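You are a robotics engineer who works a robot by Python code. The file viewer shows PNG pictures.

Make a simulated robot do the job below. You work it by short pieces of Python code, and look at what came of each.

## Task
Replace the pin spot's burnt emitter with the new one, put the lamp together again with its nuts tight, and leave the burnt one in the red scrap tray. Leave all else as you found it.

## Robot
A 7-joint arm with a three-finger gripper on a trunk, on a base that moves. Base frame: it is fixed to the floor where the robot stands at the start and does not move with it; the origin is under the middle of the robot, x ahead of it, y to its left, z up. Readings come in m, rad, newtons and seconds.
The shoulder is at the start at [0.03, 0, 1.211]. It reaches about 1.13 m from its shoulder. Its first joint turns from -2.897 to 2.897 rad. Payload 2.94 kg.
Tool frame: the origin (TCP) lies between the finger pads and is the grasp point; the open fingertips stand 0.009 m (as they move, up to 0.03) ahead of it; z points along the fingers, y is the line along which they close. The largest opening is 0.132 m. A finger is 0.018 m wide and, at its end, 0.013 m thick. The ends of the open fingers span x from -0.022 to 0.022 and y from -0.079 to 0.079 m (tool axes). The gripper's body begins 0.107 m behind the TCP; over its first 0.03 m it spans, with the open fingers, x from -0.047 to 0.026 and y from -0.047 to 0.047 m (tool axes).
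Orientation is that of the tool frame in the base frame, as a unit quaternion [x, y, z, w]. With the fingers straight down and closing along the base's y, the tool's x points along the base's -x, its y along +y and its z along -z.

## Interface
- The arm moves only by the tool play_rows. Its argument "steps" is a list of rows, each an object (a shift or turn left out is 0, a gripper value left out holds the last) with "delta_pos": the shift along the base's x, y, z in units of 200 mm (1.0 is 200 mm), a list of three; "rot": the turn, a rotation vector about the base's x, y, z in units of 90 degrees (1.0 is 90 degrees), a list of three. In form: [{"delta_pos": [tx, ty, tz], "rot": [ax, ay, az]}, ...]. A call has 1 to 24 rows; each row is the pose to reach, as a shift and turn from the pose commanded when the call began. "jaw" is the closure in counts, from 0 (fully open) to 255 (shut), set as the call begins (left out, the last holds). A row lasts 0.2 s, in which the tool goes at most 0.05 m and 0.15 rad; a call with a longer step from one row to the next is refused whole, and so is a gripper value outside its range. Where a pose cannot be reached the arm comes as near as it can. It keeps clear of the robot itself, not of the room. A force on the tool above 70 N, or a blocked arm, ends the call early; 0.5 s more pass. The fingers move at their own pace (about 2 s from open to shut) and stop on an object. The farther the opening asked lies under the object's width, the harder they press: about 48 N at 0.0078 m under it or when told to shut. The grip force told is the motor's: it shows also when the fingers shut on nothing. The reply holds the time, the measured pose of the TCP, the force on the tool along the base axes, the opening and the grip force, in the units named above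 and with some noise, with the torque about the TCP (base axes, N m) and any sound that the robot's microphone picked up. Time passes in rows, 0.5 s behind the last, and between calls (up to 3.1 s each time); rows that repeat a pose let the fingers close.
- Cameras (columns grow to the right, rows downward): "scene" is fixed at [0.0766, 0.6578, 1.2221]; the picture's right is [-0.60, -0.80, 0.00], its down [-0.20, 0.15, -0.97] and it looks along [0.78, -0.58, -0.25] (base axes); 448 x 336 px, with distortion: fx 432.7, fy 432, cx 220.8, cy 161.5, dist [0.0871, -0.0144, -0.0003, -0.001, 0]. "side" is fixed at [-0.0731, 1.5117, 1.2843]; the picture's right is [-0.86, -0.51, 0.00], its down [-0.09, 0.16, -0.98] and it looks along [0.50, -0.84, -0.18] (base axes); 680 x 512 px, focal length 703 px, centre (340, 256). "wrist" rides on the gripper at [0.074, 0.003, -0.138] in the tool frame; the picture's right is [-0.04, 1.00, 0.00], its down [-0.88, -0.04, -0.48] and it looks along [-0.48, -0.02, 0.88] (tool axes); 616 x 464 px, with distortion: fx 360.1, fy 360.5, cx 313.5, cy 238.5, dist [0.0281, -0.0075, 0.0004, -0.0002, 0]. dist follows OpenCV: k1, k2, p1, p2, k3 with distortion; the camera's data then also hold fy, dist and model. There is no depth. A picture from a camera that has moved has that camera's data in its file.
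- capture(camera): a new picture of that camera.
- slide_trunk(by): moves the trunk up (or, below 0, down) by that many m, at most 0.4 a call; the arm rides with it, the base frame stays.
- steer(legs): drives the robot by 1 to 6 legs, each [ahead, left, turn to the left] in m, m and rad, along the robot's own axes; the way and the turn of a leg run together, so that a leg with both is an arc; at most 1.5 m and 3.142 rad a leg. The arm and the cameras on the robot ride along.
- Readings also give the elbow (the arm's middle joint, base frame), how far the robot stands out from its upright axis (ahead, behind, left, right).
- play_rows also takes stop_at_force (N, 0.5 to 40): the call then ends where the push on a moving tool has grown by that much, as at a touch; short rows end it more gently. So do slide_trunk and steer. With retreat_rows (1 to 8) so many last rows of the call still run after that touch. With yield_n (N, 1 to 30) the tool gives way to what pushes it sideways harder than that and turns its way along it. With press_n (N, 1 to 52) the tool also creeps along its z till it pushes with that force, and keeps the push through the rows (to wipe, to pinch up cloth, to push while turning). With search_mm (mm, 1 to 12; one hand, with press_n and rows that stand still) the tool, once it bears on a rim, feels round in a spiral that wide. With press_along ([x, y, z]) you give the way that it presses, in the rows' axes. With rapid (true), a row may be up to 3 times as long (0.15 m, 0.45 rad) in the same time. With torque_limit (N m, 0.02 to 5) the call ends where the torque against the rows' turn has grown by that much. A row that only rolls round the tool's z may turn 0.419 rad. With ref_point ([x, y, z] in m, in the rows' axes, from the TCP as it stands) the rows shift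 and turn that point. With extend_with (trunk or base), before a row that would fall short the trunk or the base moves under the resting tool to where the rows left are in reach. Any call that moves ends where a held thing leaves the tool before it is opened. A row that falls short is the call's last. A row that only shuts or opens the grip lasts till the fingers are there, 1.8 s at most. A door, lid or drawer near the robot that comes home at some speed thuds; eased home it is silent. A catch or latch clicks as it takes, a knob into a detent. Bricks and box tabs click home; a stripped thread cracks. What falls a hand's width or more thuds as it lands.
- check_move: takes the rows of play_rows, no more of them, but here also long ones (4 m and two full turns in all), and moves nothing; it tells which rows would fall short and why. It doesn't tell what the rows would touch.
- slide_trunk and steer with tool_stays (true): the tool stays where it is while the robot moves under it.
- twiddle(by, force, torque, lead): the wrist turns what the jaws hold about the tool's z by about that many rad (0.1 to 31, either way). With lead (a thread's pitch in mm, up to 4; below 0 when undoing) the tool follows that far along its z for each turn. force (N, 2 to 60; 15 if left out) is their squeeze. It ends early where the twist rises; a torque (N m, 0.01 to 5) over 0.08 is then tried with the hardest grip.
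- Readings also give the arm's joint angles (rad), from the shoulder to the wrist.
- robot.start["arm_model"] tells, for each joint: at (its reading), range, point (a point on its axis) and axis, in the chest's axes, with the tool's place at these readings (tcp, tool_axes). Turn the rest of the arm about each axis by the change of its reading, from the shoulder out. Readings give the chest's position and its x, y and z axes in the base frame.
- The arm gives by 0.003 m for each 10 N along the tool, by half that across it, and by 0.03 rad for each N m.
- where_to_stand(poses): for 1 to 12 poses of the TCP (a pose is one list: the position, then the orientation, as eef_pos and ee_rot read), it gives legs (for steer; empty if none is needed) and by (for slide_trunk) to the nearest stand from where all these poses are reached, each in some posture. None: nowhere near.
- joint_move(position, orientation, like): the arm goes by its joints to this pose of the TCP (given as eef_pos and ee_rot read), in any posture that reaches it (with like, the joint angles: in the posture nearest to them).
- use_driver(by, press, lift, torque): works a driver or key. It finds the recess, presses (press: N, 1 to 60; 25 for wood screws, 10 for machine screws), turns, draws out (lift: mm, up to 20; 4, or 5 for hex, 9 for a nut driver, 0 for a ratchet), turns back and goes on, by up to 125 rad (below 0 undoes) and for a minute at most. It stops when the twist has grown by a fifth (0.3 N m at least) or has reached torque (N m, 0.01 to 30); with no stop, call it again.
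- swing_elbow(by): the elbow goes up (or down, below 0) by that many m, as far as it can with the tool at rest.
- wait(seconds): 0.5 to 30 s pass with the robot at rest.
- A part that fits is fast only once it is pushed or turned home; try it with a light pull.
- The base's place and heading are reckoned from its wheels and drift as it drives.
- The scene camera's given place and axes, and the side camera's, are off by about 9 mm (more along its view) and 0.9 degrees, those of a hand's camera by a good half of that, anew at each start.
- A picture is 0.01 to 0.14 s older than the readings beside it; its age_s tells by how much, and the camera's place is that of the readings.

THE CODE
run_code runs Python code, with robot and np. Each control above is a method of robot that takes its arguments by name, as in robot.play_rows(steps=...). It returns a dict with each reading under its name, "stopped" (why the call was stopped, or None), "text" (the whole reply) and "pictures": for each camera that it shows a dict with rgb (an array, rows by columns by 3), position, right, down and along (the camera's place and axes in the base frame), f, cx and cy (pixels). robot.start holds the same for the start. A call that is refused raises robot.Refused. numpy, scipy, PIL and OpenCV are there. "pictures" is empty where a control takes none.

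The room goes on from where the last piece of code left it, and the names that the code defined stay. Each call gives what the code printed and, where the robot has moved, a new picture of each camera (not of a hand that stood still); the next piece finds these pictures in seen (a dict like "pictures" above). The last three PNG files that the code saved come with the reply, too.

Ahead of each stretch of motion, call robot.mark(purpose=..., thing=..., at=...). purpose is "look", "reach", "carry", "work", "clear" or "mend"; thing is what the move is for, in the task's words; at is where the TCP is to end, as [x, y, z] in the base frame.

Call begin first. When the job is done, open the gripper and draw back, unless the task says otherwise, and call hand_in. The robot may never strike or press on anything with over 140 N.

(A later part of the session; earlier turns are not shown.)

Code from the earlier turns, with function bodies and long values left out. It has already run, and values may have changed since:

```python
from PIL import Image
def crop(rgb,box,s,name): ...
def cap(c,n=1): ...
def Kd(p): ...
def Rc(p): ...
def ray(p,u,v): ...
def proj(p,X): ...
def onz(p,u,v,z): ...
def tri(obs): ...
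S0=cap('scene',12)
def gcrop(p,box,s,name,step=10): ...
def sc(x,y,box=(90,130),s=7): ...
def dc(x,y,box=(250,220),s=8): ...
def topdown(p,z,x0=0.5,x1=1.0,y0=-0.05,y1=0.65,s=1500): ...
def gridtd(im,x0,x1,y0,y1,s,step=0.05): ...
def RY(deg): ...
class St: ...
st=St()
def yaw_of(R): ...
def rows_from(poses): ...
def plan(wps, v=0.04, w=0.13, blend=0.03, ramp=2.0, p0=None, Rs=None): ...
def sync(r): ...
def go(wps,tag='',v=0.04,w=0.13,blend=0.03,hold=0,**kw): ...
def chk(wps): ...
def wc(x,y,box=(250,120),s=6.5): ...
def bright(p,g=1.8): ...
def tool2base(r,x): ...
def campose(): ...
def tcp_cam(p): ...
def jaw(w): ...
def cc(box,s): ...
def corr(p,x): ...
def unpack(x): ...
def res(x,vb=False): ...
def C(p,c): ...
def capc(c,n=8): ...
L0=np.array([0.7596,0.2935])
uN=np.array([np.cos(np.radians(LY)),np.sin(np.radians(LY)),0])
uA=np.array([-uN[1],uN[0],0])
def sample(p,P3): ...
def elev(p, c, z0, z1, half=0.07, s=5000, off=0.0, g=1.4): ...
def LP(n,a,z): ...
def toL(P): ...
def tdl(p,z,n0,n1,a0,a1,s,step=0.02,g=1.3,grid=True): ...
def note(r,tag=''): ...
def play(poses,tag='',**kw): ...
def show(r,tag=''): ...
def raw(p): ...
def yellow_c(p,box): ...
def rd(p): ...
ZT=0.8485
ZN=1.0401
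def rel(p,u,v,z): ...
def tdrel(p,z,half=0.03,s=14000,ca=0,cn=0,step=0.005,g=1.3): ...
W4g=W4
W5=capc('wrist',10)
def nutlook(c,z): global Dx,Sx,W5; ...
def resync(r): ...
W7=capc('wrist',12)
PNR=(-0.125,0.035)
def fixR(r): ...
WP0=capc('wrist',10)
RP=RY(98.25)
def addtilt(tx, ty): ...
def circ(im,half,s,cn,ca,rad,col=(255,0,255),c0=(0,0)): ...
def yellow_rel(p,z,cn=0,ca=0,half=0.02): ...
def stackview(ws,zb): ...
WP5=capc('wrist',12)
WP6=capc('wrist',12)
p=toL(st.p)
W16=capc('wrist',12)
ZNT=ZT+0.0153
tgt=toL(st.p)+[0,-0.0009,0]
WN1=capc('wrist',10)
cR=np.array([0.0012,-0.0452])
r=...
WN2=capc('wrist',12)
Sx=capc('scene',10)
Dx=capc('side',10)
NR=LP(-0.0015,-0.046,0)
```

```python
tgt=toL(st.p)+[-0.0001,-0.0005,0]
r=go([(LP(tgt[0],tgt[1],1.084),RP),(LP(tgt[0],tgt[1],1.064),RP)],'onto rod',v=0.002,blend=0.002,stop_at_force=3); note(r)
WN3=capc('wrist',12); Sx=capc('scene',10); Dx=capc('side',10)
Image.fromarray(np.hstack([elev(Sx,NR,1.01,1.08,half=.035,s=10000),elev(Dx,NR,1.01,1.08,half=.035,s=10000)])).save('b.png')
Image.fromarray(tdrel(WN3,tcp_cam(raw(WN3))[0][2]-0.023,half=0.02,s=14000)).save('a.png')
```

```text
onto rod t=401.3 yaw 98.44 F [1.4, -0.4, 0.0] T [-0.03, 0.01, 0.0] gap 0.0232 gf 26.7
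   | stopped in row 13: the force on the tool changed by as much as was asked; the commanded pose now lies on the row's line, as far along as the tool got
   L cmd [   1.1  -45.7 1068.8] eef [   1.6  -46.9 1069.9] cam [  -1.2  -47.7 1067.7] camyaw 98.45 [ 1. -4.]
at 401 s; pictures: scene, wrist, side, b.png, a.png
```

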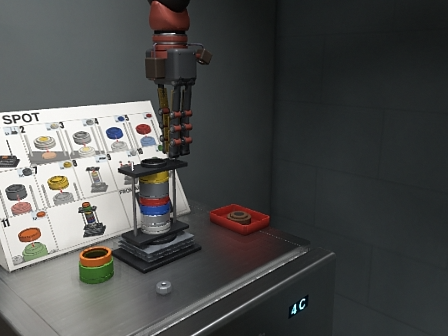

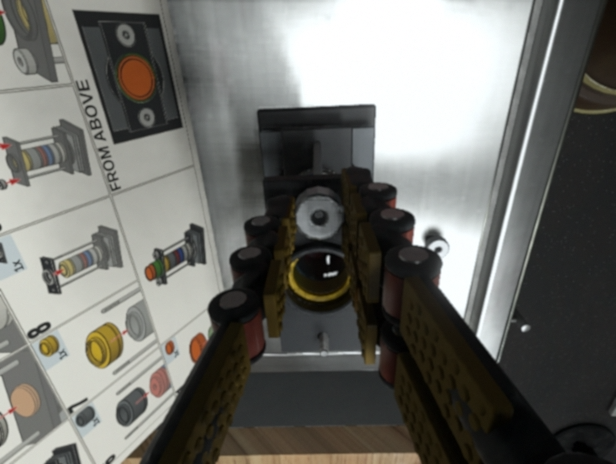

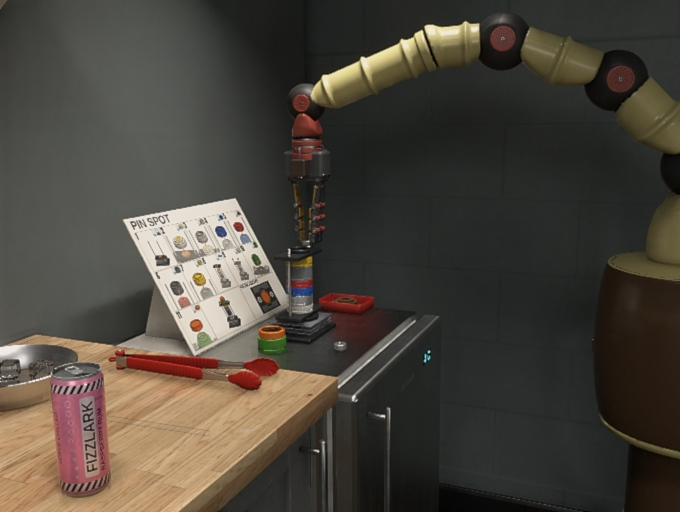

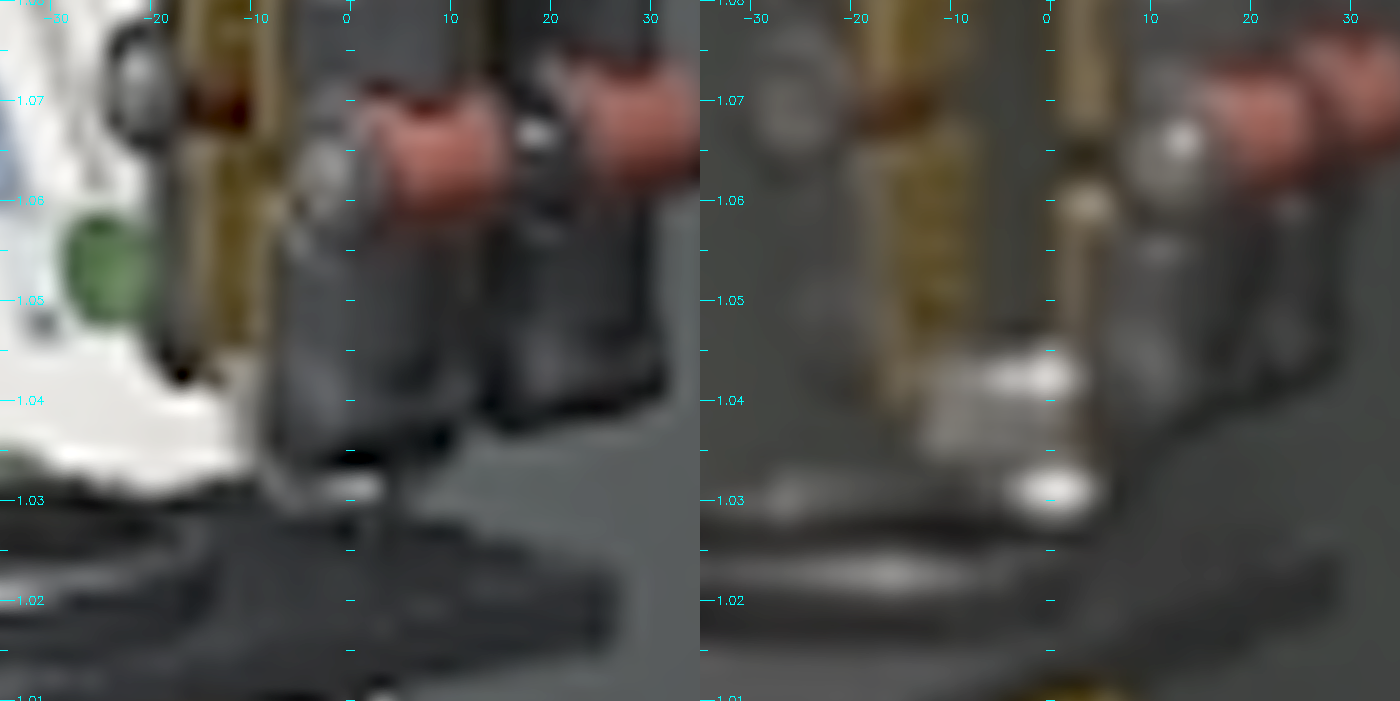

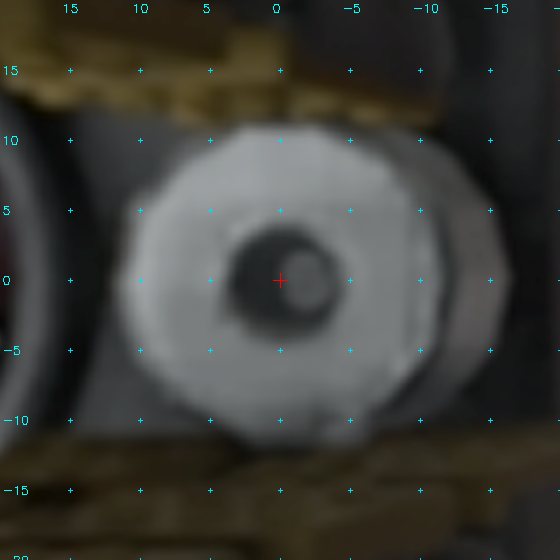

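```python
cNR2=st.p.copy()
robot.mark(purpose='work',thing='right nut',at=list(cNR2-[0,0,0.0025]))
r=robot.twiddle(by=12.57,force=15,lead=1.25); st.last=r; show(r); note(r); onR=r['fingers rolled']
def nutlook2(c,dz=0.023):
    global W5,Sx,Dx
    W5=capc('wrist',12); Sx=capc('scene',10); Dx=capc('side',10)
    Image.fromarray(tdrel(W5,tcp_cam(raw(W5))[0][2]-dz,half=0.02,s=16000)).save('a.png')
    Image.fromarray(np.vstack([np.hstack([elev(Sx,c,1.01,1.06,half=.035,s=10000),elev(Dx,c,1.01,1.06,half=.035,s=10000)]),np.hstack([elev(Sx,L0,0.99,1.06,half=.07,s=5000),elev(Dx,L0,0.99,1.06,half=.07,s=5000)])])).save('b.png')
nutlook2(NR)
```

```text
t=438.6 yaw -82.62 F [0.5, 0.5, 0.3] T [-0.01, -0.02, 0.0] gap 0.0349 gf 0.1
   | mean force: [-0.19, 0.01, 0.01]
   | fingers rolled: 12.566
   | strokes: 5
   L cmd [   1.1  -45.7 1068.8] eef [   1.9  -46.2 1066.6] cam [  -0.   -46.8 1066.7] camyaw -82.51 [ 9.6 -3.1]
at 439 s; pictures: scene, wrist, side, a.png, b.png
```

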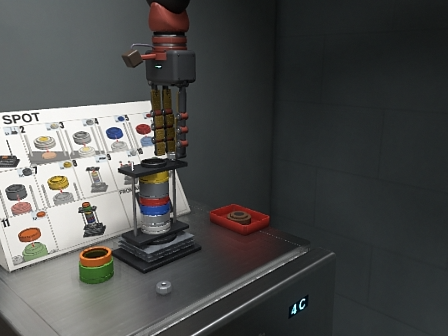

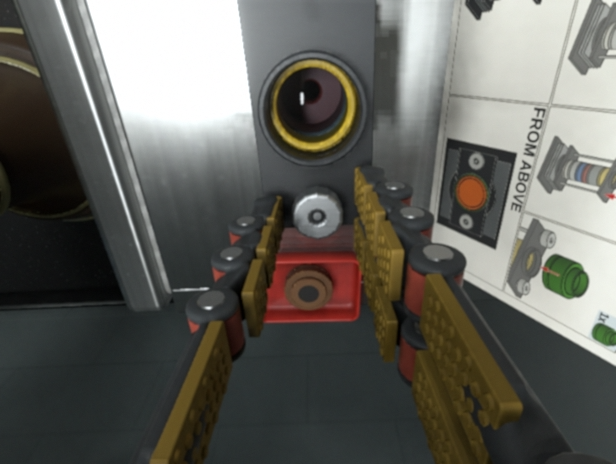

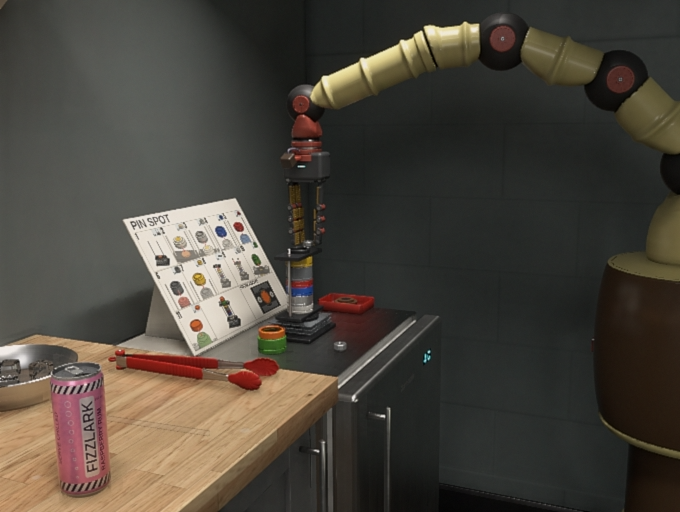

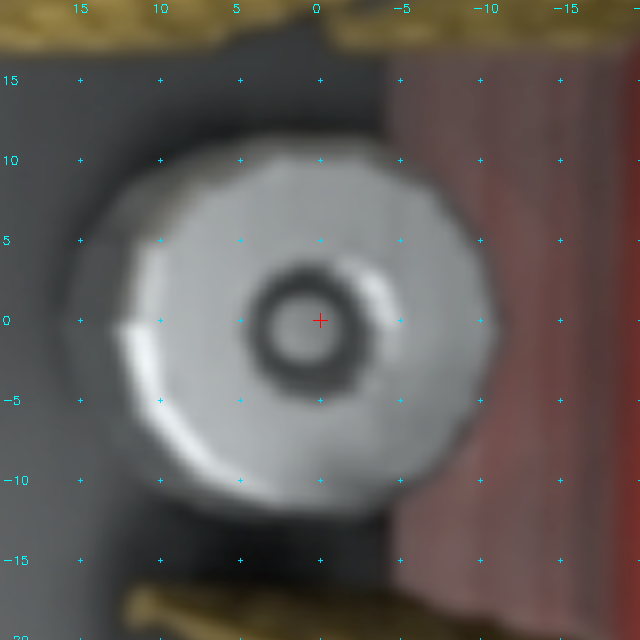

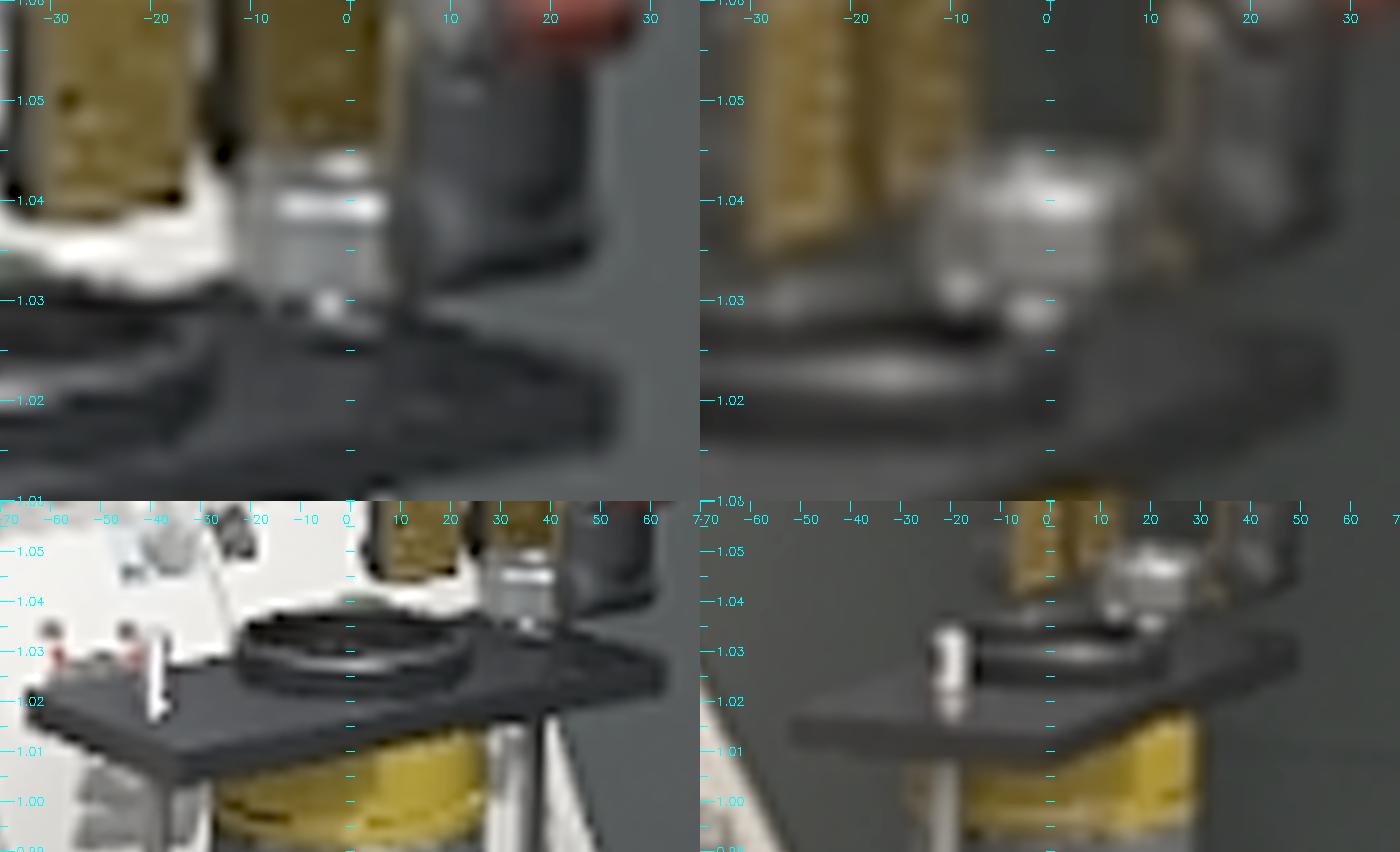

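```python
robot.mark(purpose='work',thing='right nut',at=list(cNR2-[0,0,0.0045]))
r=robot.twiddle(by=9.42,force=15,lead=1.25); st.last=r; show(r); note(r); onR+=r['fingers rolled']
nutlook2(NR)
```

```text
t=475.2 yaw -82.87 F [-0.2, 0.4, 0.6] T [-0.03, 0.0, 0.03] gap 0.0349 gf 0.0
   | mean force: [0.29, -0.09, -0.13]
   | fingers rolled: 9.425
   | strokes: 4
   L cmd [   1.1  -45.7 1068.8] eef [   0.4  -46.9 1065.9] cam [  -0.9  -46.7 1065. ] camyaw -82.82 [  3.5 -10. ]
at 475 s; pictures: scene, wrist, side, a.png, b.png
```

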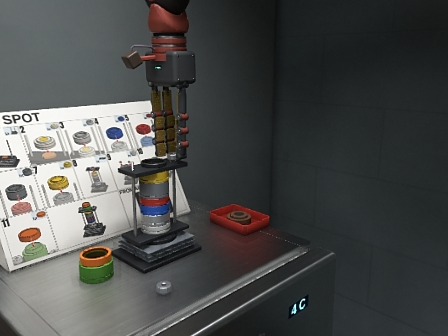

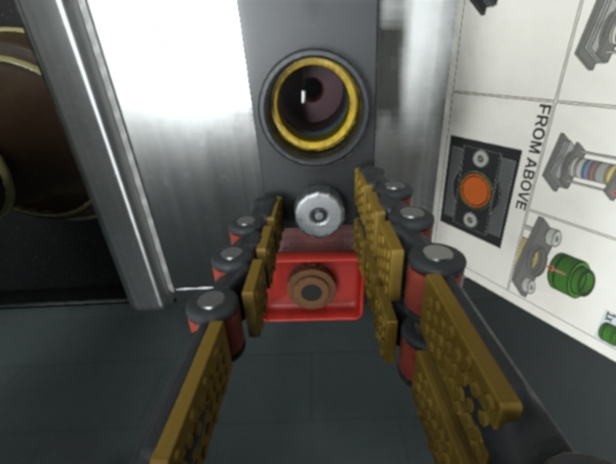

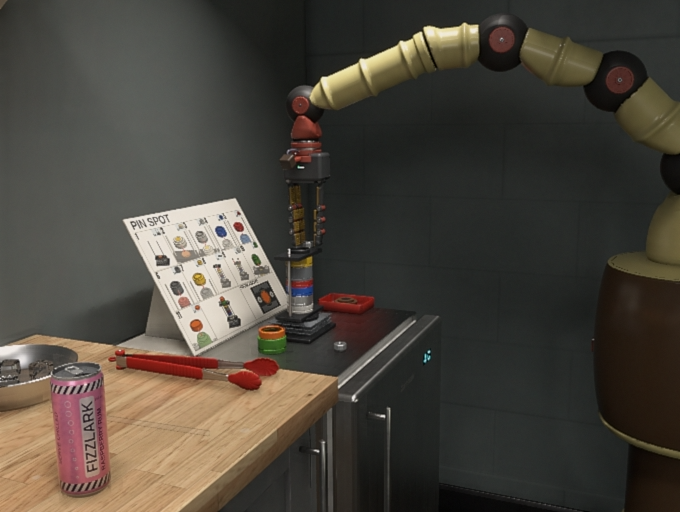

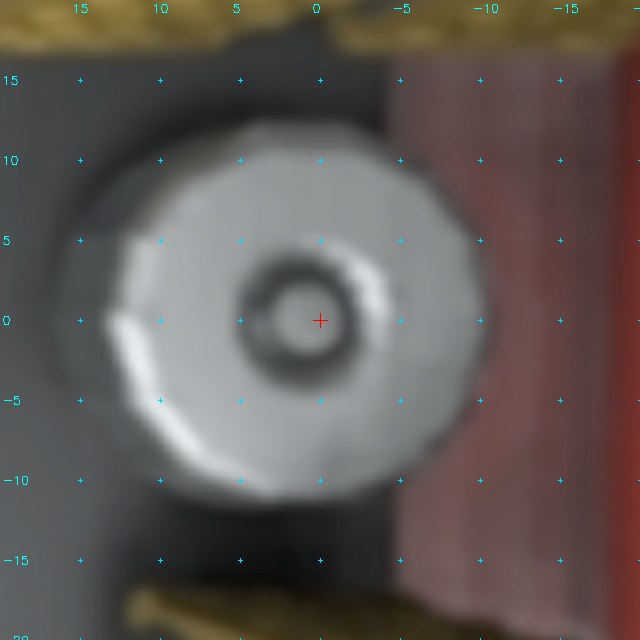

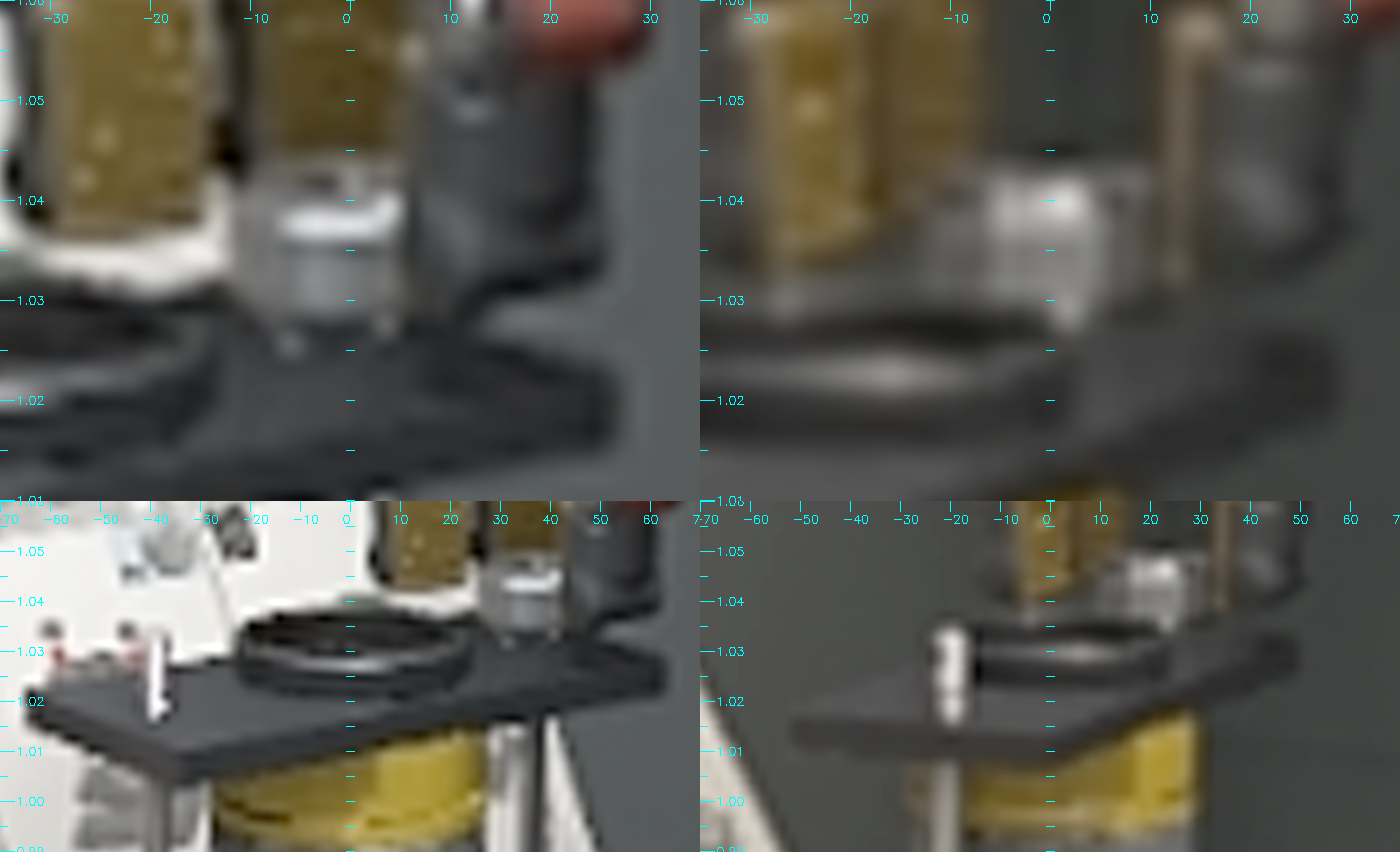

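```python
Sx=capc('scene',16); Dx=capc('side',16)
Image.fromarray(np.hstack([elev(p_,NR,1.015,1.05,half=.02,s=16000) for p_ in (C(S0,'scene'),Sx)])).save('a.png')
def tdabs(p,c,z,half=0.01,s=30000):
    g=np.arange(half,-half,-1/s); A,N=np.meshgrid(g,g)
    im=sample(p,np.r_[c[:2],z]+N[...,None]*uN+A[...,None]*uA); return (255*(im/255.)**(1/1.3)).astype(np.uint8)
W5=capc('wrist',20)
ims=[]
for w,z in ((W4g,ZN),(W7,ZN),(W5,ZN)):
    t=tcp_cam(raw(w))[0]; ims.append(tdabs(w,t,z,half=0.008))
Image.fromarray(np.hstack(ims)).save('b.png')
```

```text
at 475 s; pictures: a.png, b.png
```

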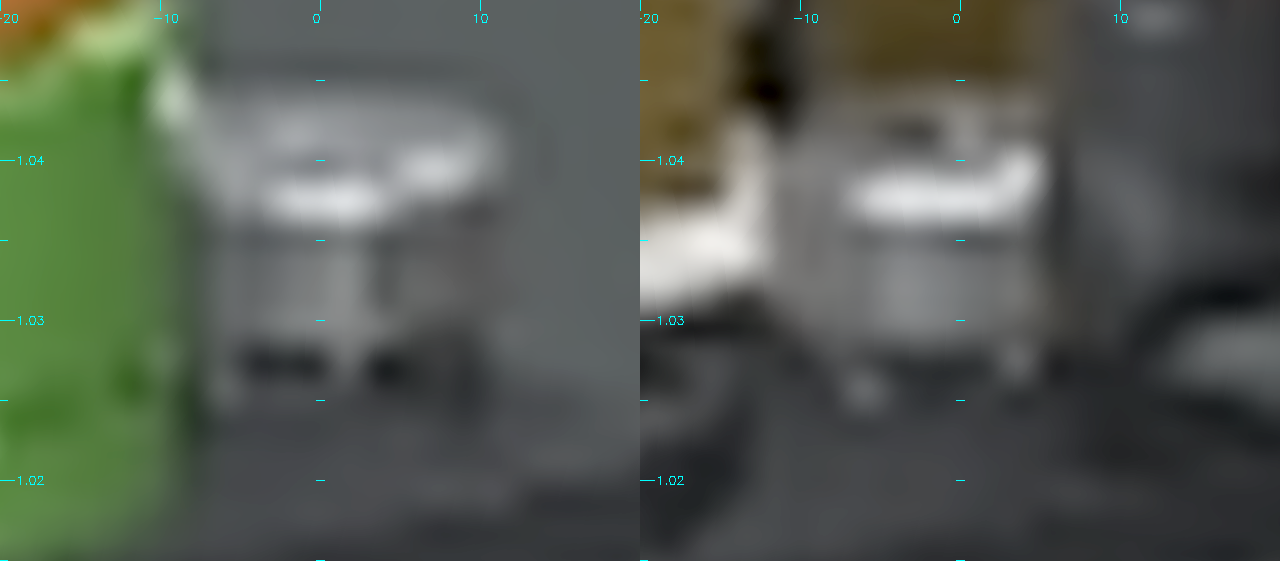

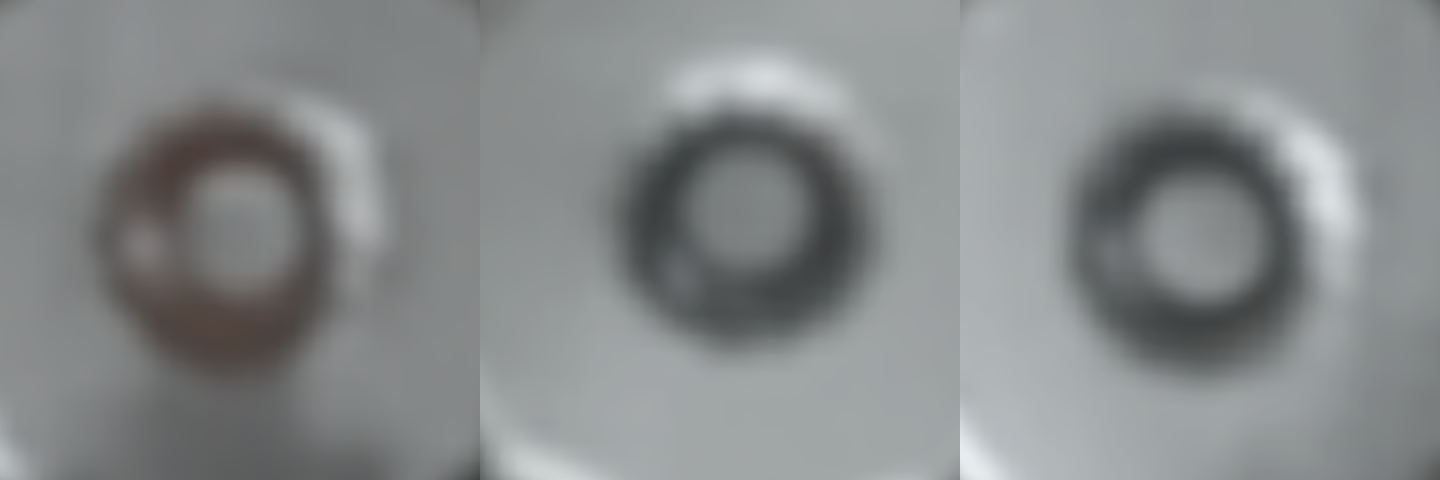

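```python
resync(r); print(toL(st.p),yaw_of(st.R),st.R.apply([0,0,1]))
cNR3=st.p.copy()
p=toL(st.p); R8=RY(8.2); Rn=st.R
e=rel(W16,322.8,268.5,ZNT); print(e)
PNL2=(-0.125+e[0]-0.0005,0.035+e[1]); print(PNL2)
robot.mark(purpose='reach',thing='left nut',at=list(LP(*PNL2,0.905)))
r=go([(LP(p[0],p[1],1.10),Rn,0.018),(LP(-0.11,0.065,1.085),RY(-25)),(LP(*PNL2,0.96),R8),(LP(*PNL2,0.908),R8,0.018)],'to nut',v=0.04,blend=0.025,hold=1); note(r)
W17=capc('wrist',12)
Image.fromarray(tdrel(W17,ZNT)).save('a.png')
```

```text
[ 0.0011 -0.046   1.0645] -82.84239022769677 [ 0.0021 -0.0107 -0.9999]
[-0.0022  0.0442 -0.0457]
(np.float64(-0.1276595516384409), np.float64(0.07916680449486393))
to nut t=479.5 yaw 8.26 F [1.0, 1.0, -0.4] T [-0.01, 0.01, 0.03] gap 0.0349 gf 0.0
   L cmd [-127.7   79.2  908. ] eef [-128.6   79.8  909.5] cam [-129.1   80.4  910. ] camyaw 8.25 [-5.8  1.9]
at 479 s; pictures: scene, wrist, side, a.png
```

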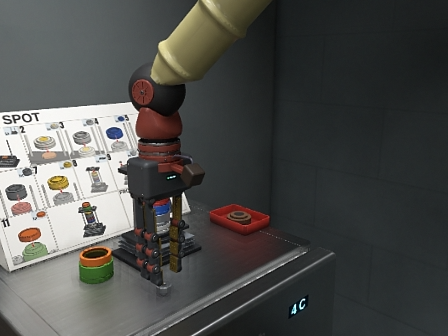

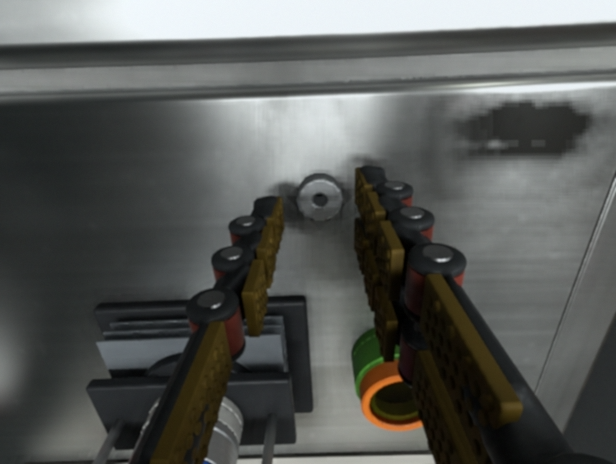

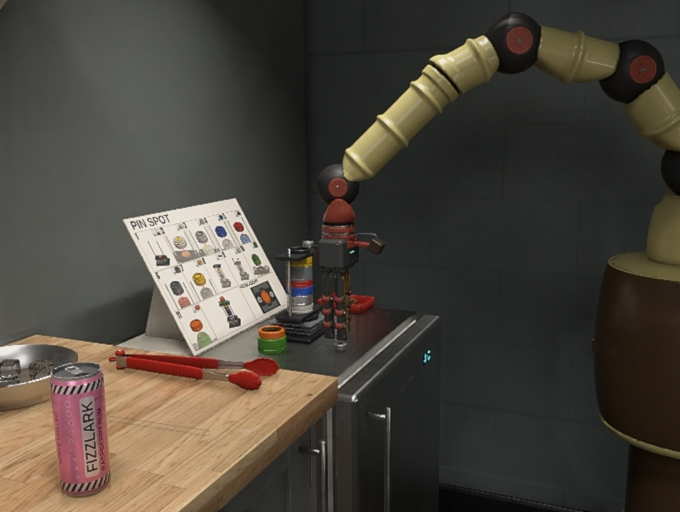

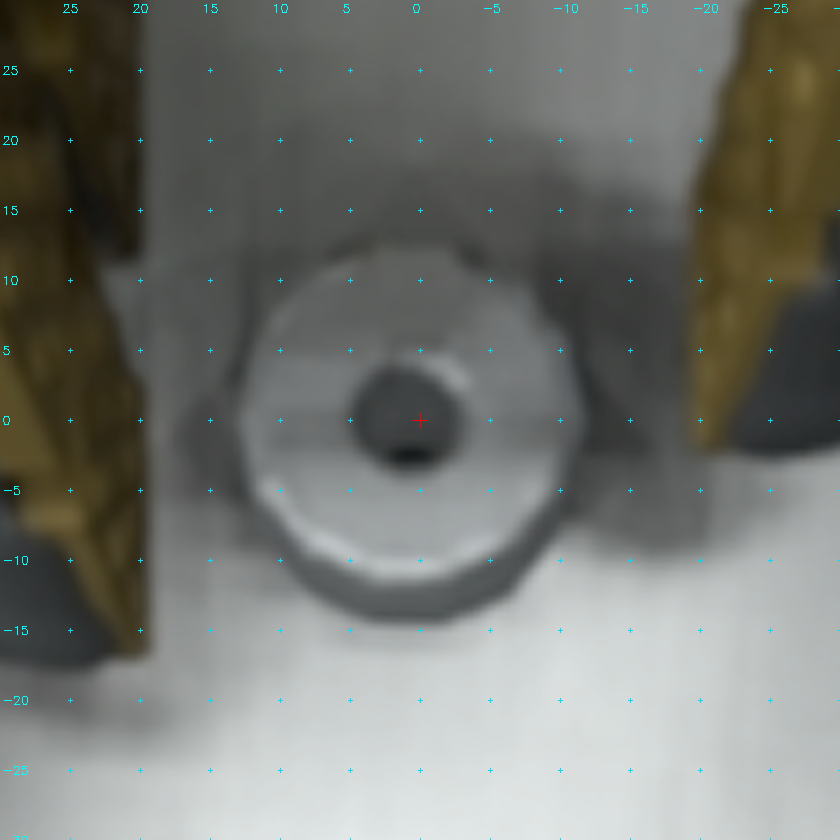

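```python
tgt=toL(st.p)+[0.0001,0.0006,0]; tgt[2]=0.8866
r=go([(LP(*tgt),R8)],'down',v=0.006); note(r)
r=play([(st.p,st.R)],'grip',jaw=jaw(0.018)); note(r)
WN4=capc('wrist',10)
assert 0.021<r['finger_gap']<0.025
addtilt(-3,1)
cL=np.array([-0.0006,0.0482])
robot.mark(purpose='carry',thing='left nut',at=list(LP(*cL,1.069)))
r=go([(LP(tgt[0],tgt[1],0.93),R8,0.018),(LP(-0.11,0.075,1.09),RY(60)),(LP(*cL,1.108),RP,0.028),(LP(*cL,1.087),RP,0.008)],'carry',v=0.038,blend=0.025,hold=2); note(r)
WN5=capc('wrist',12); Sx=capc('scene',10); Dx=capc('side',10)
NL=LP(-0.003,0.048,0)
Image.fromarray(np.hstack([elev(Sx,NL,1.01,1.08,half=.035,s=10000),elev(Dx,NL,1.01,1.08,half=.035,s=10000)])).save('b.png')
Image.fromarray(np.hstack([tdrel(WN4,ZNT,half=0.02,s=14000),tdrel(WN5,tcp_cam(raw(WN5))[0][2]-(tcp_cam(raw(WN4))[0][2]-ZNT),half=0.02,s=14000)])).save('a.png')
Image.fromarray(tdrel(WN5,1.025,half=0.06,s=8000,step=0.01,ca=-0.03)).save('c.png')
```

```text
down t=481.7 yaw 8.15 F [-0.2, -0.1, 0.0] T [0.0, 0.0, 0.01] gap 0.0349 gf 0.1
   L cmd [-127.6   79.8  886.6] eef [-127.5   80.   888. ] cam [-128.    81.3  888.4] camyaw 8.16 [-6.1  2.9]
grip t=482.9 yaw 8.15 F [-0.7, -0.2, 0.8] T [0.02, -0.03, 0.01] gap 0.0237 gf 25.3
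   | mean force: [0.1, 0.08, 0.06]
   L cmd [-127.6   79.8  886.6] eef [-127.7   81.7  888.4] cam [-129.5   81.7  887.2] camyaw 8.20 [-3.5  7. ]
carry t=487.7 yaw 98.03 F [0.8, 0.0, -0.7] T [-0.03, 0.03, 0.01] gap 0.0237 gf 25.9
   | mean force: [0.19, 0.12, 0.02]
   L cmd [  -0.6   48.2 1087. ] eef [  -1.2   48.6 1089.4] cam [  -2.7   48.  1087.5] camyaw 98.13 [-8.  -2.8]
at 488 s; pictures: scene, wrist, side, b.png, a.png, c.png
```

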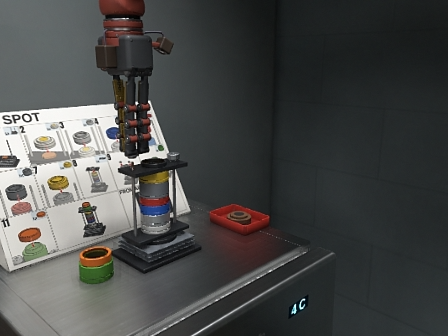

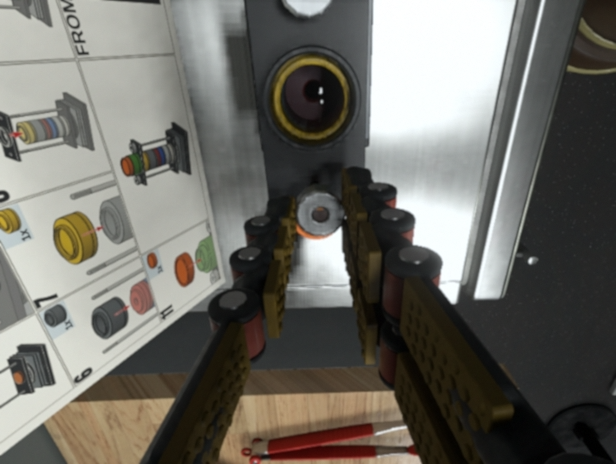

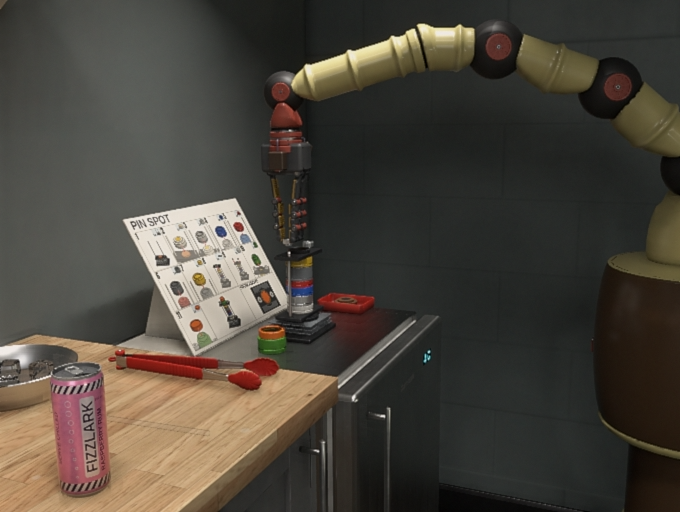

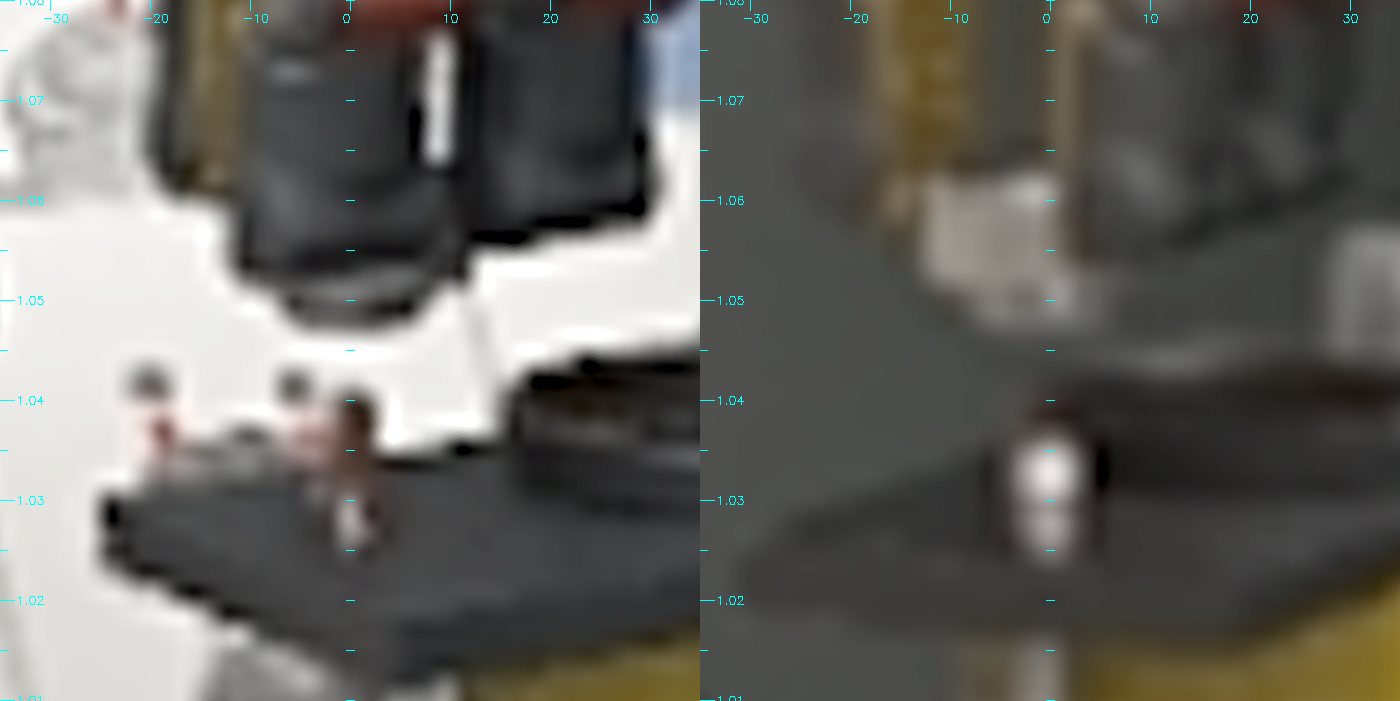

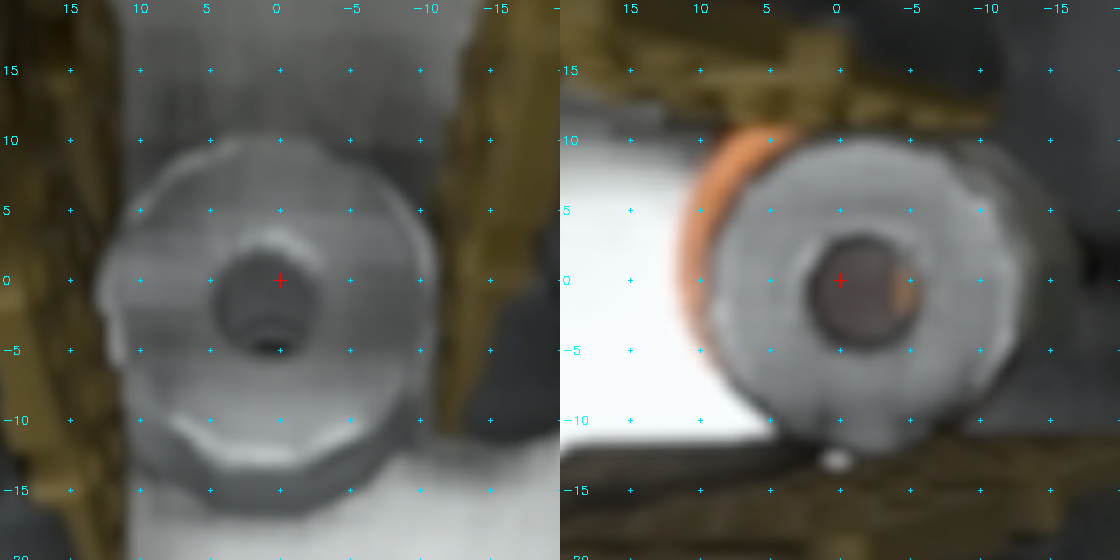

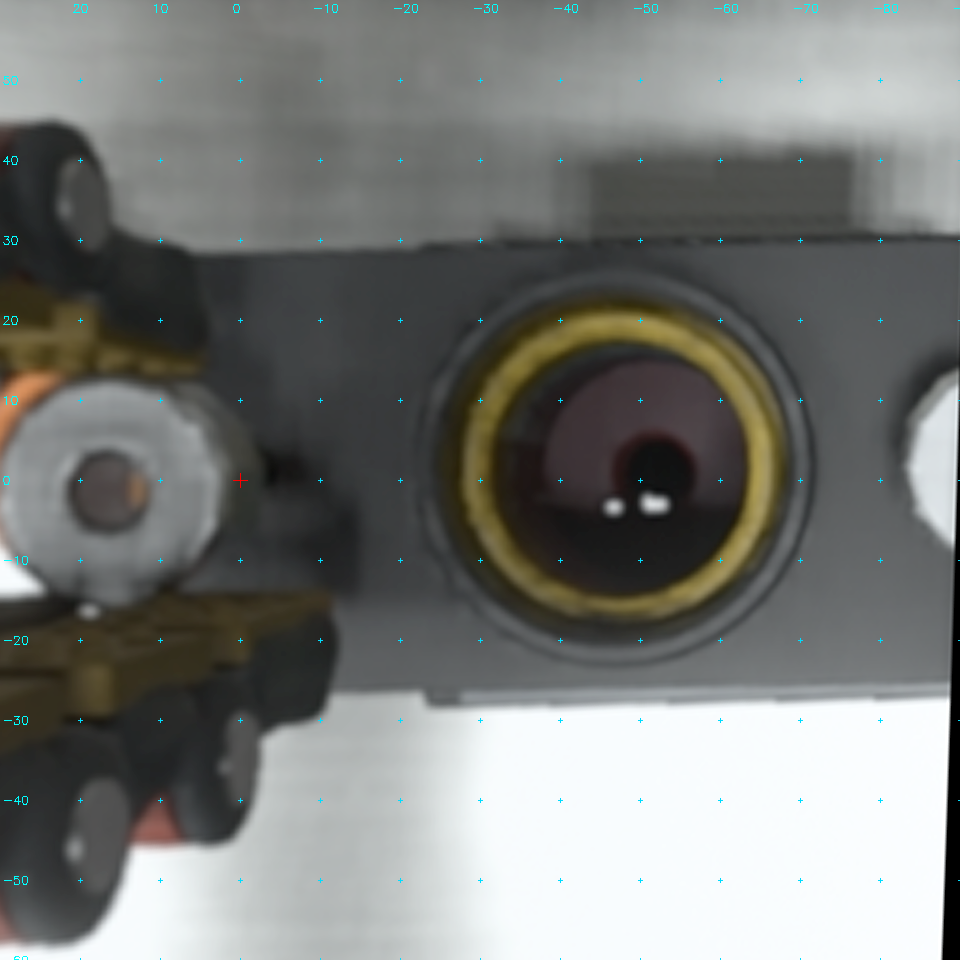

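```python
addtilt(-4,-1)
tgt=toL(st.p)+[0.0005,0.0007,0]
r=go([(LP(tgt[0],tgt[1],1.084),RP),(LP(tgt[0],tgt[1],1.064),RP)],'onto rod',v=0.002,blend=0.002,stop_at_force=3); note(r)
nutlook2(NL,0.024)
```

```text
onto rod t=490.6 yaw 98.60 F [0.3, -0.9, 0.6] T [0.01, -0.01, 0.01] gap 0.0237 gf 25.2
   | stopped in row 12: the force on the tool changed by as much as was asked; the commanded pose now lies on the row's line, as far along as the tool got
   L cmd [  -0.1   48.9 1069.9] eef [   0.3   49.  1069.8] cam [  -1.    48.1 1069.9] camyaw 98.60 [ 3.2 -0.8]
at 491 s; pictures: scene, wrist, side, a.png, b.png
```

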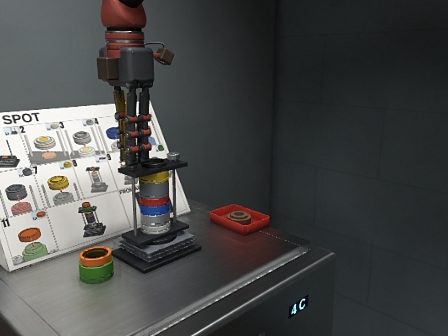

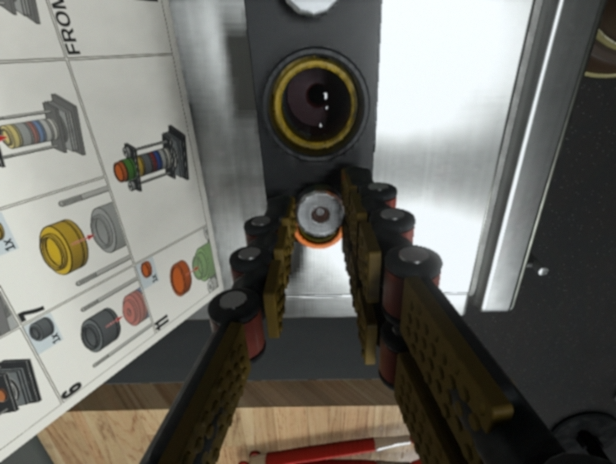

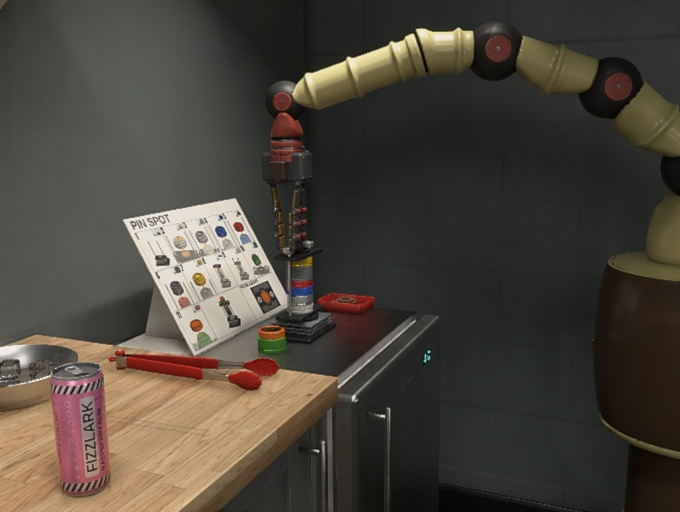

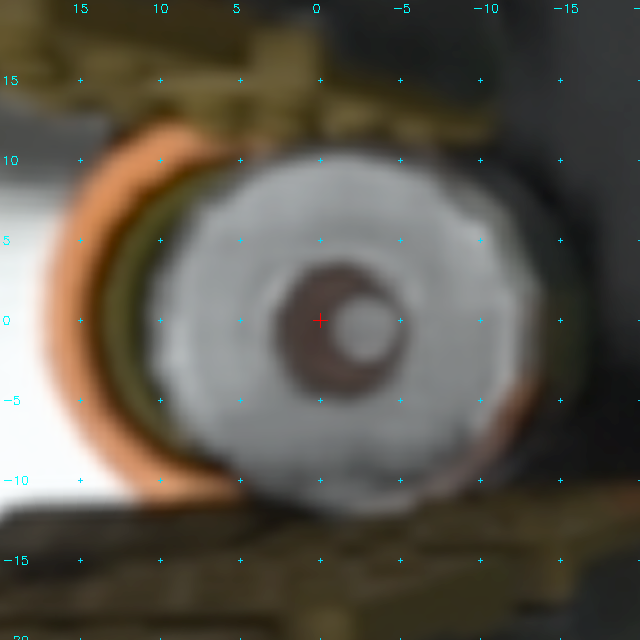

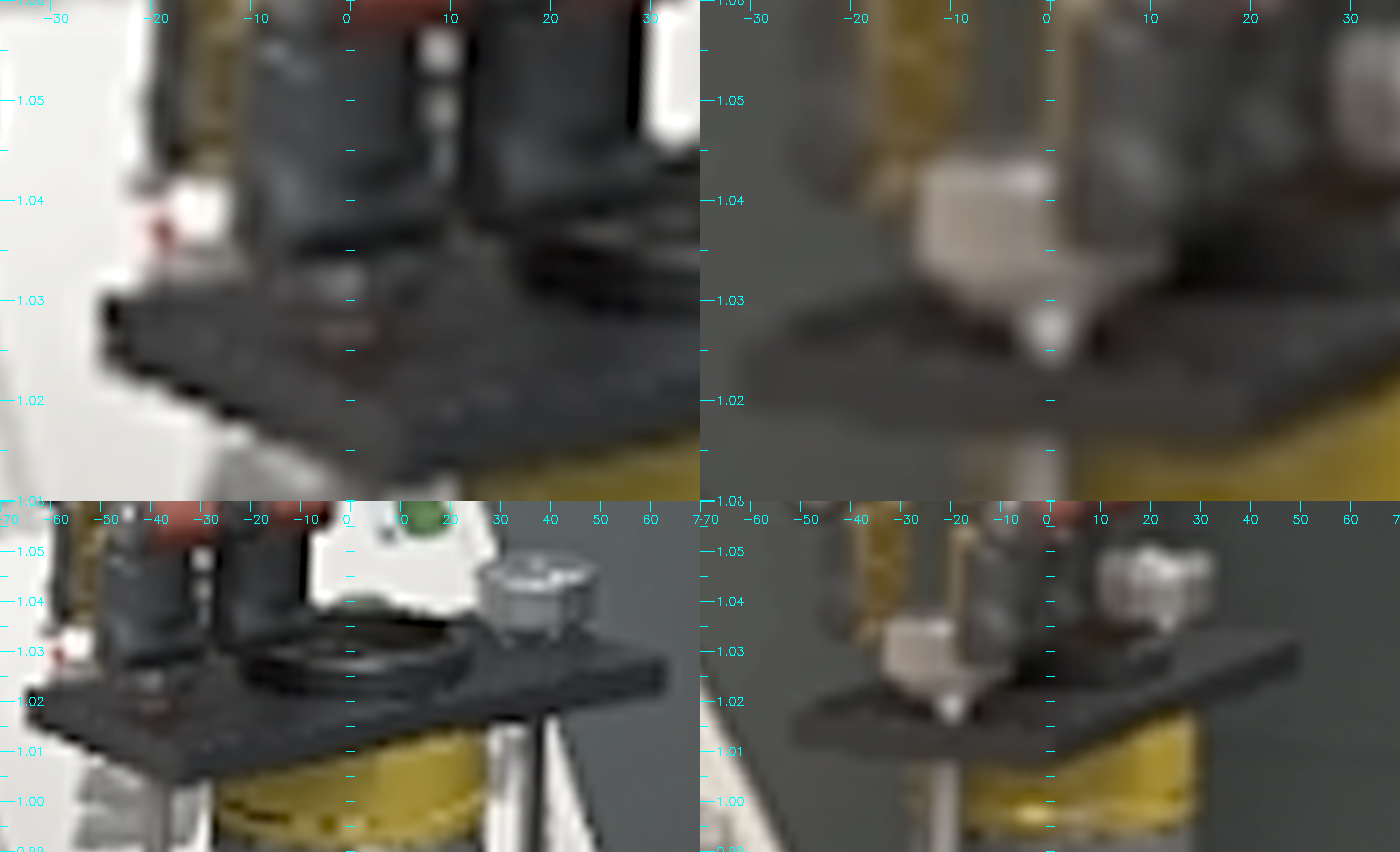

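```python
tgt=toL(st.p)+[-0.0004,-0.0012,-0.0004]
robot.mark(purpose='work',thing='left nut',at=list(LP(tgt[0],tgt[1],1.065)))
r=play([(st.p,st.R)]*3+[(LP(*tgt),RP)]*2,'centre',jaw=jaw(0.031)); note(r)
cNL2=st.p.copy()
w=capc('wrist',8); Image.fromarray(tdrel(w,1.0452,half=0.02,s=14000)).save('c.png')
r=robot.twiddle(by=22.0,force=15,lead=1.25); st.last=r; show(r); note(r); onL=r['fingers rolled']
nutlook2(NL,0.024)
```

```text
centre t=492.1 yaw 98.60 F [-0.4, -0.2, 0.2] T [0.02, 0.02, 0.01] gap 0.0318 gf 0.2
   L cmd [  -0.5   47.7 1069.5] eef [   1.    46.8 1069.3] cam [  -1.3   47.5 1069.4] camyaw 98.60 [ 1.9 -2. ]
 t=551.1 yaw -121.85 F [0.5, 0.4, -0.2] T [0.0, -0.02, 0.0] gap 0.0346 gf 0.1
   | mean force: [-0.4, 0.2, 0.04]
   | fingers rolled: 19.548
   | strokes: 7
   L cmd [  -0.5   47.7 1069.5] eef [  -0.6   48.3 1065.6] cam [  -3.    46.3 1065.6] camyaw -121.81 [-8.1  1.2]
at 551 s; pictures: scene, wrist, side, c.png, a.png, b.png
```

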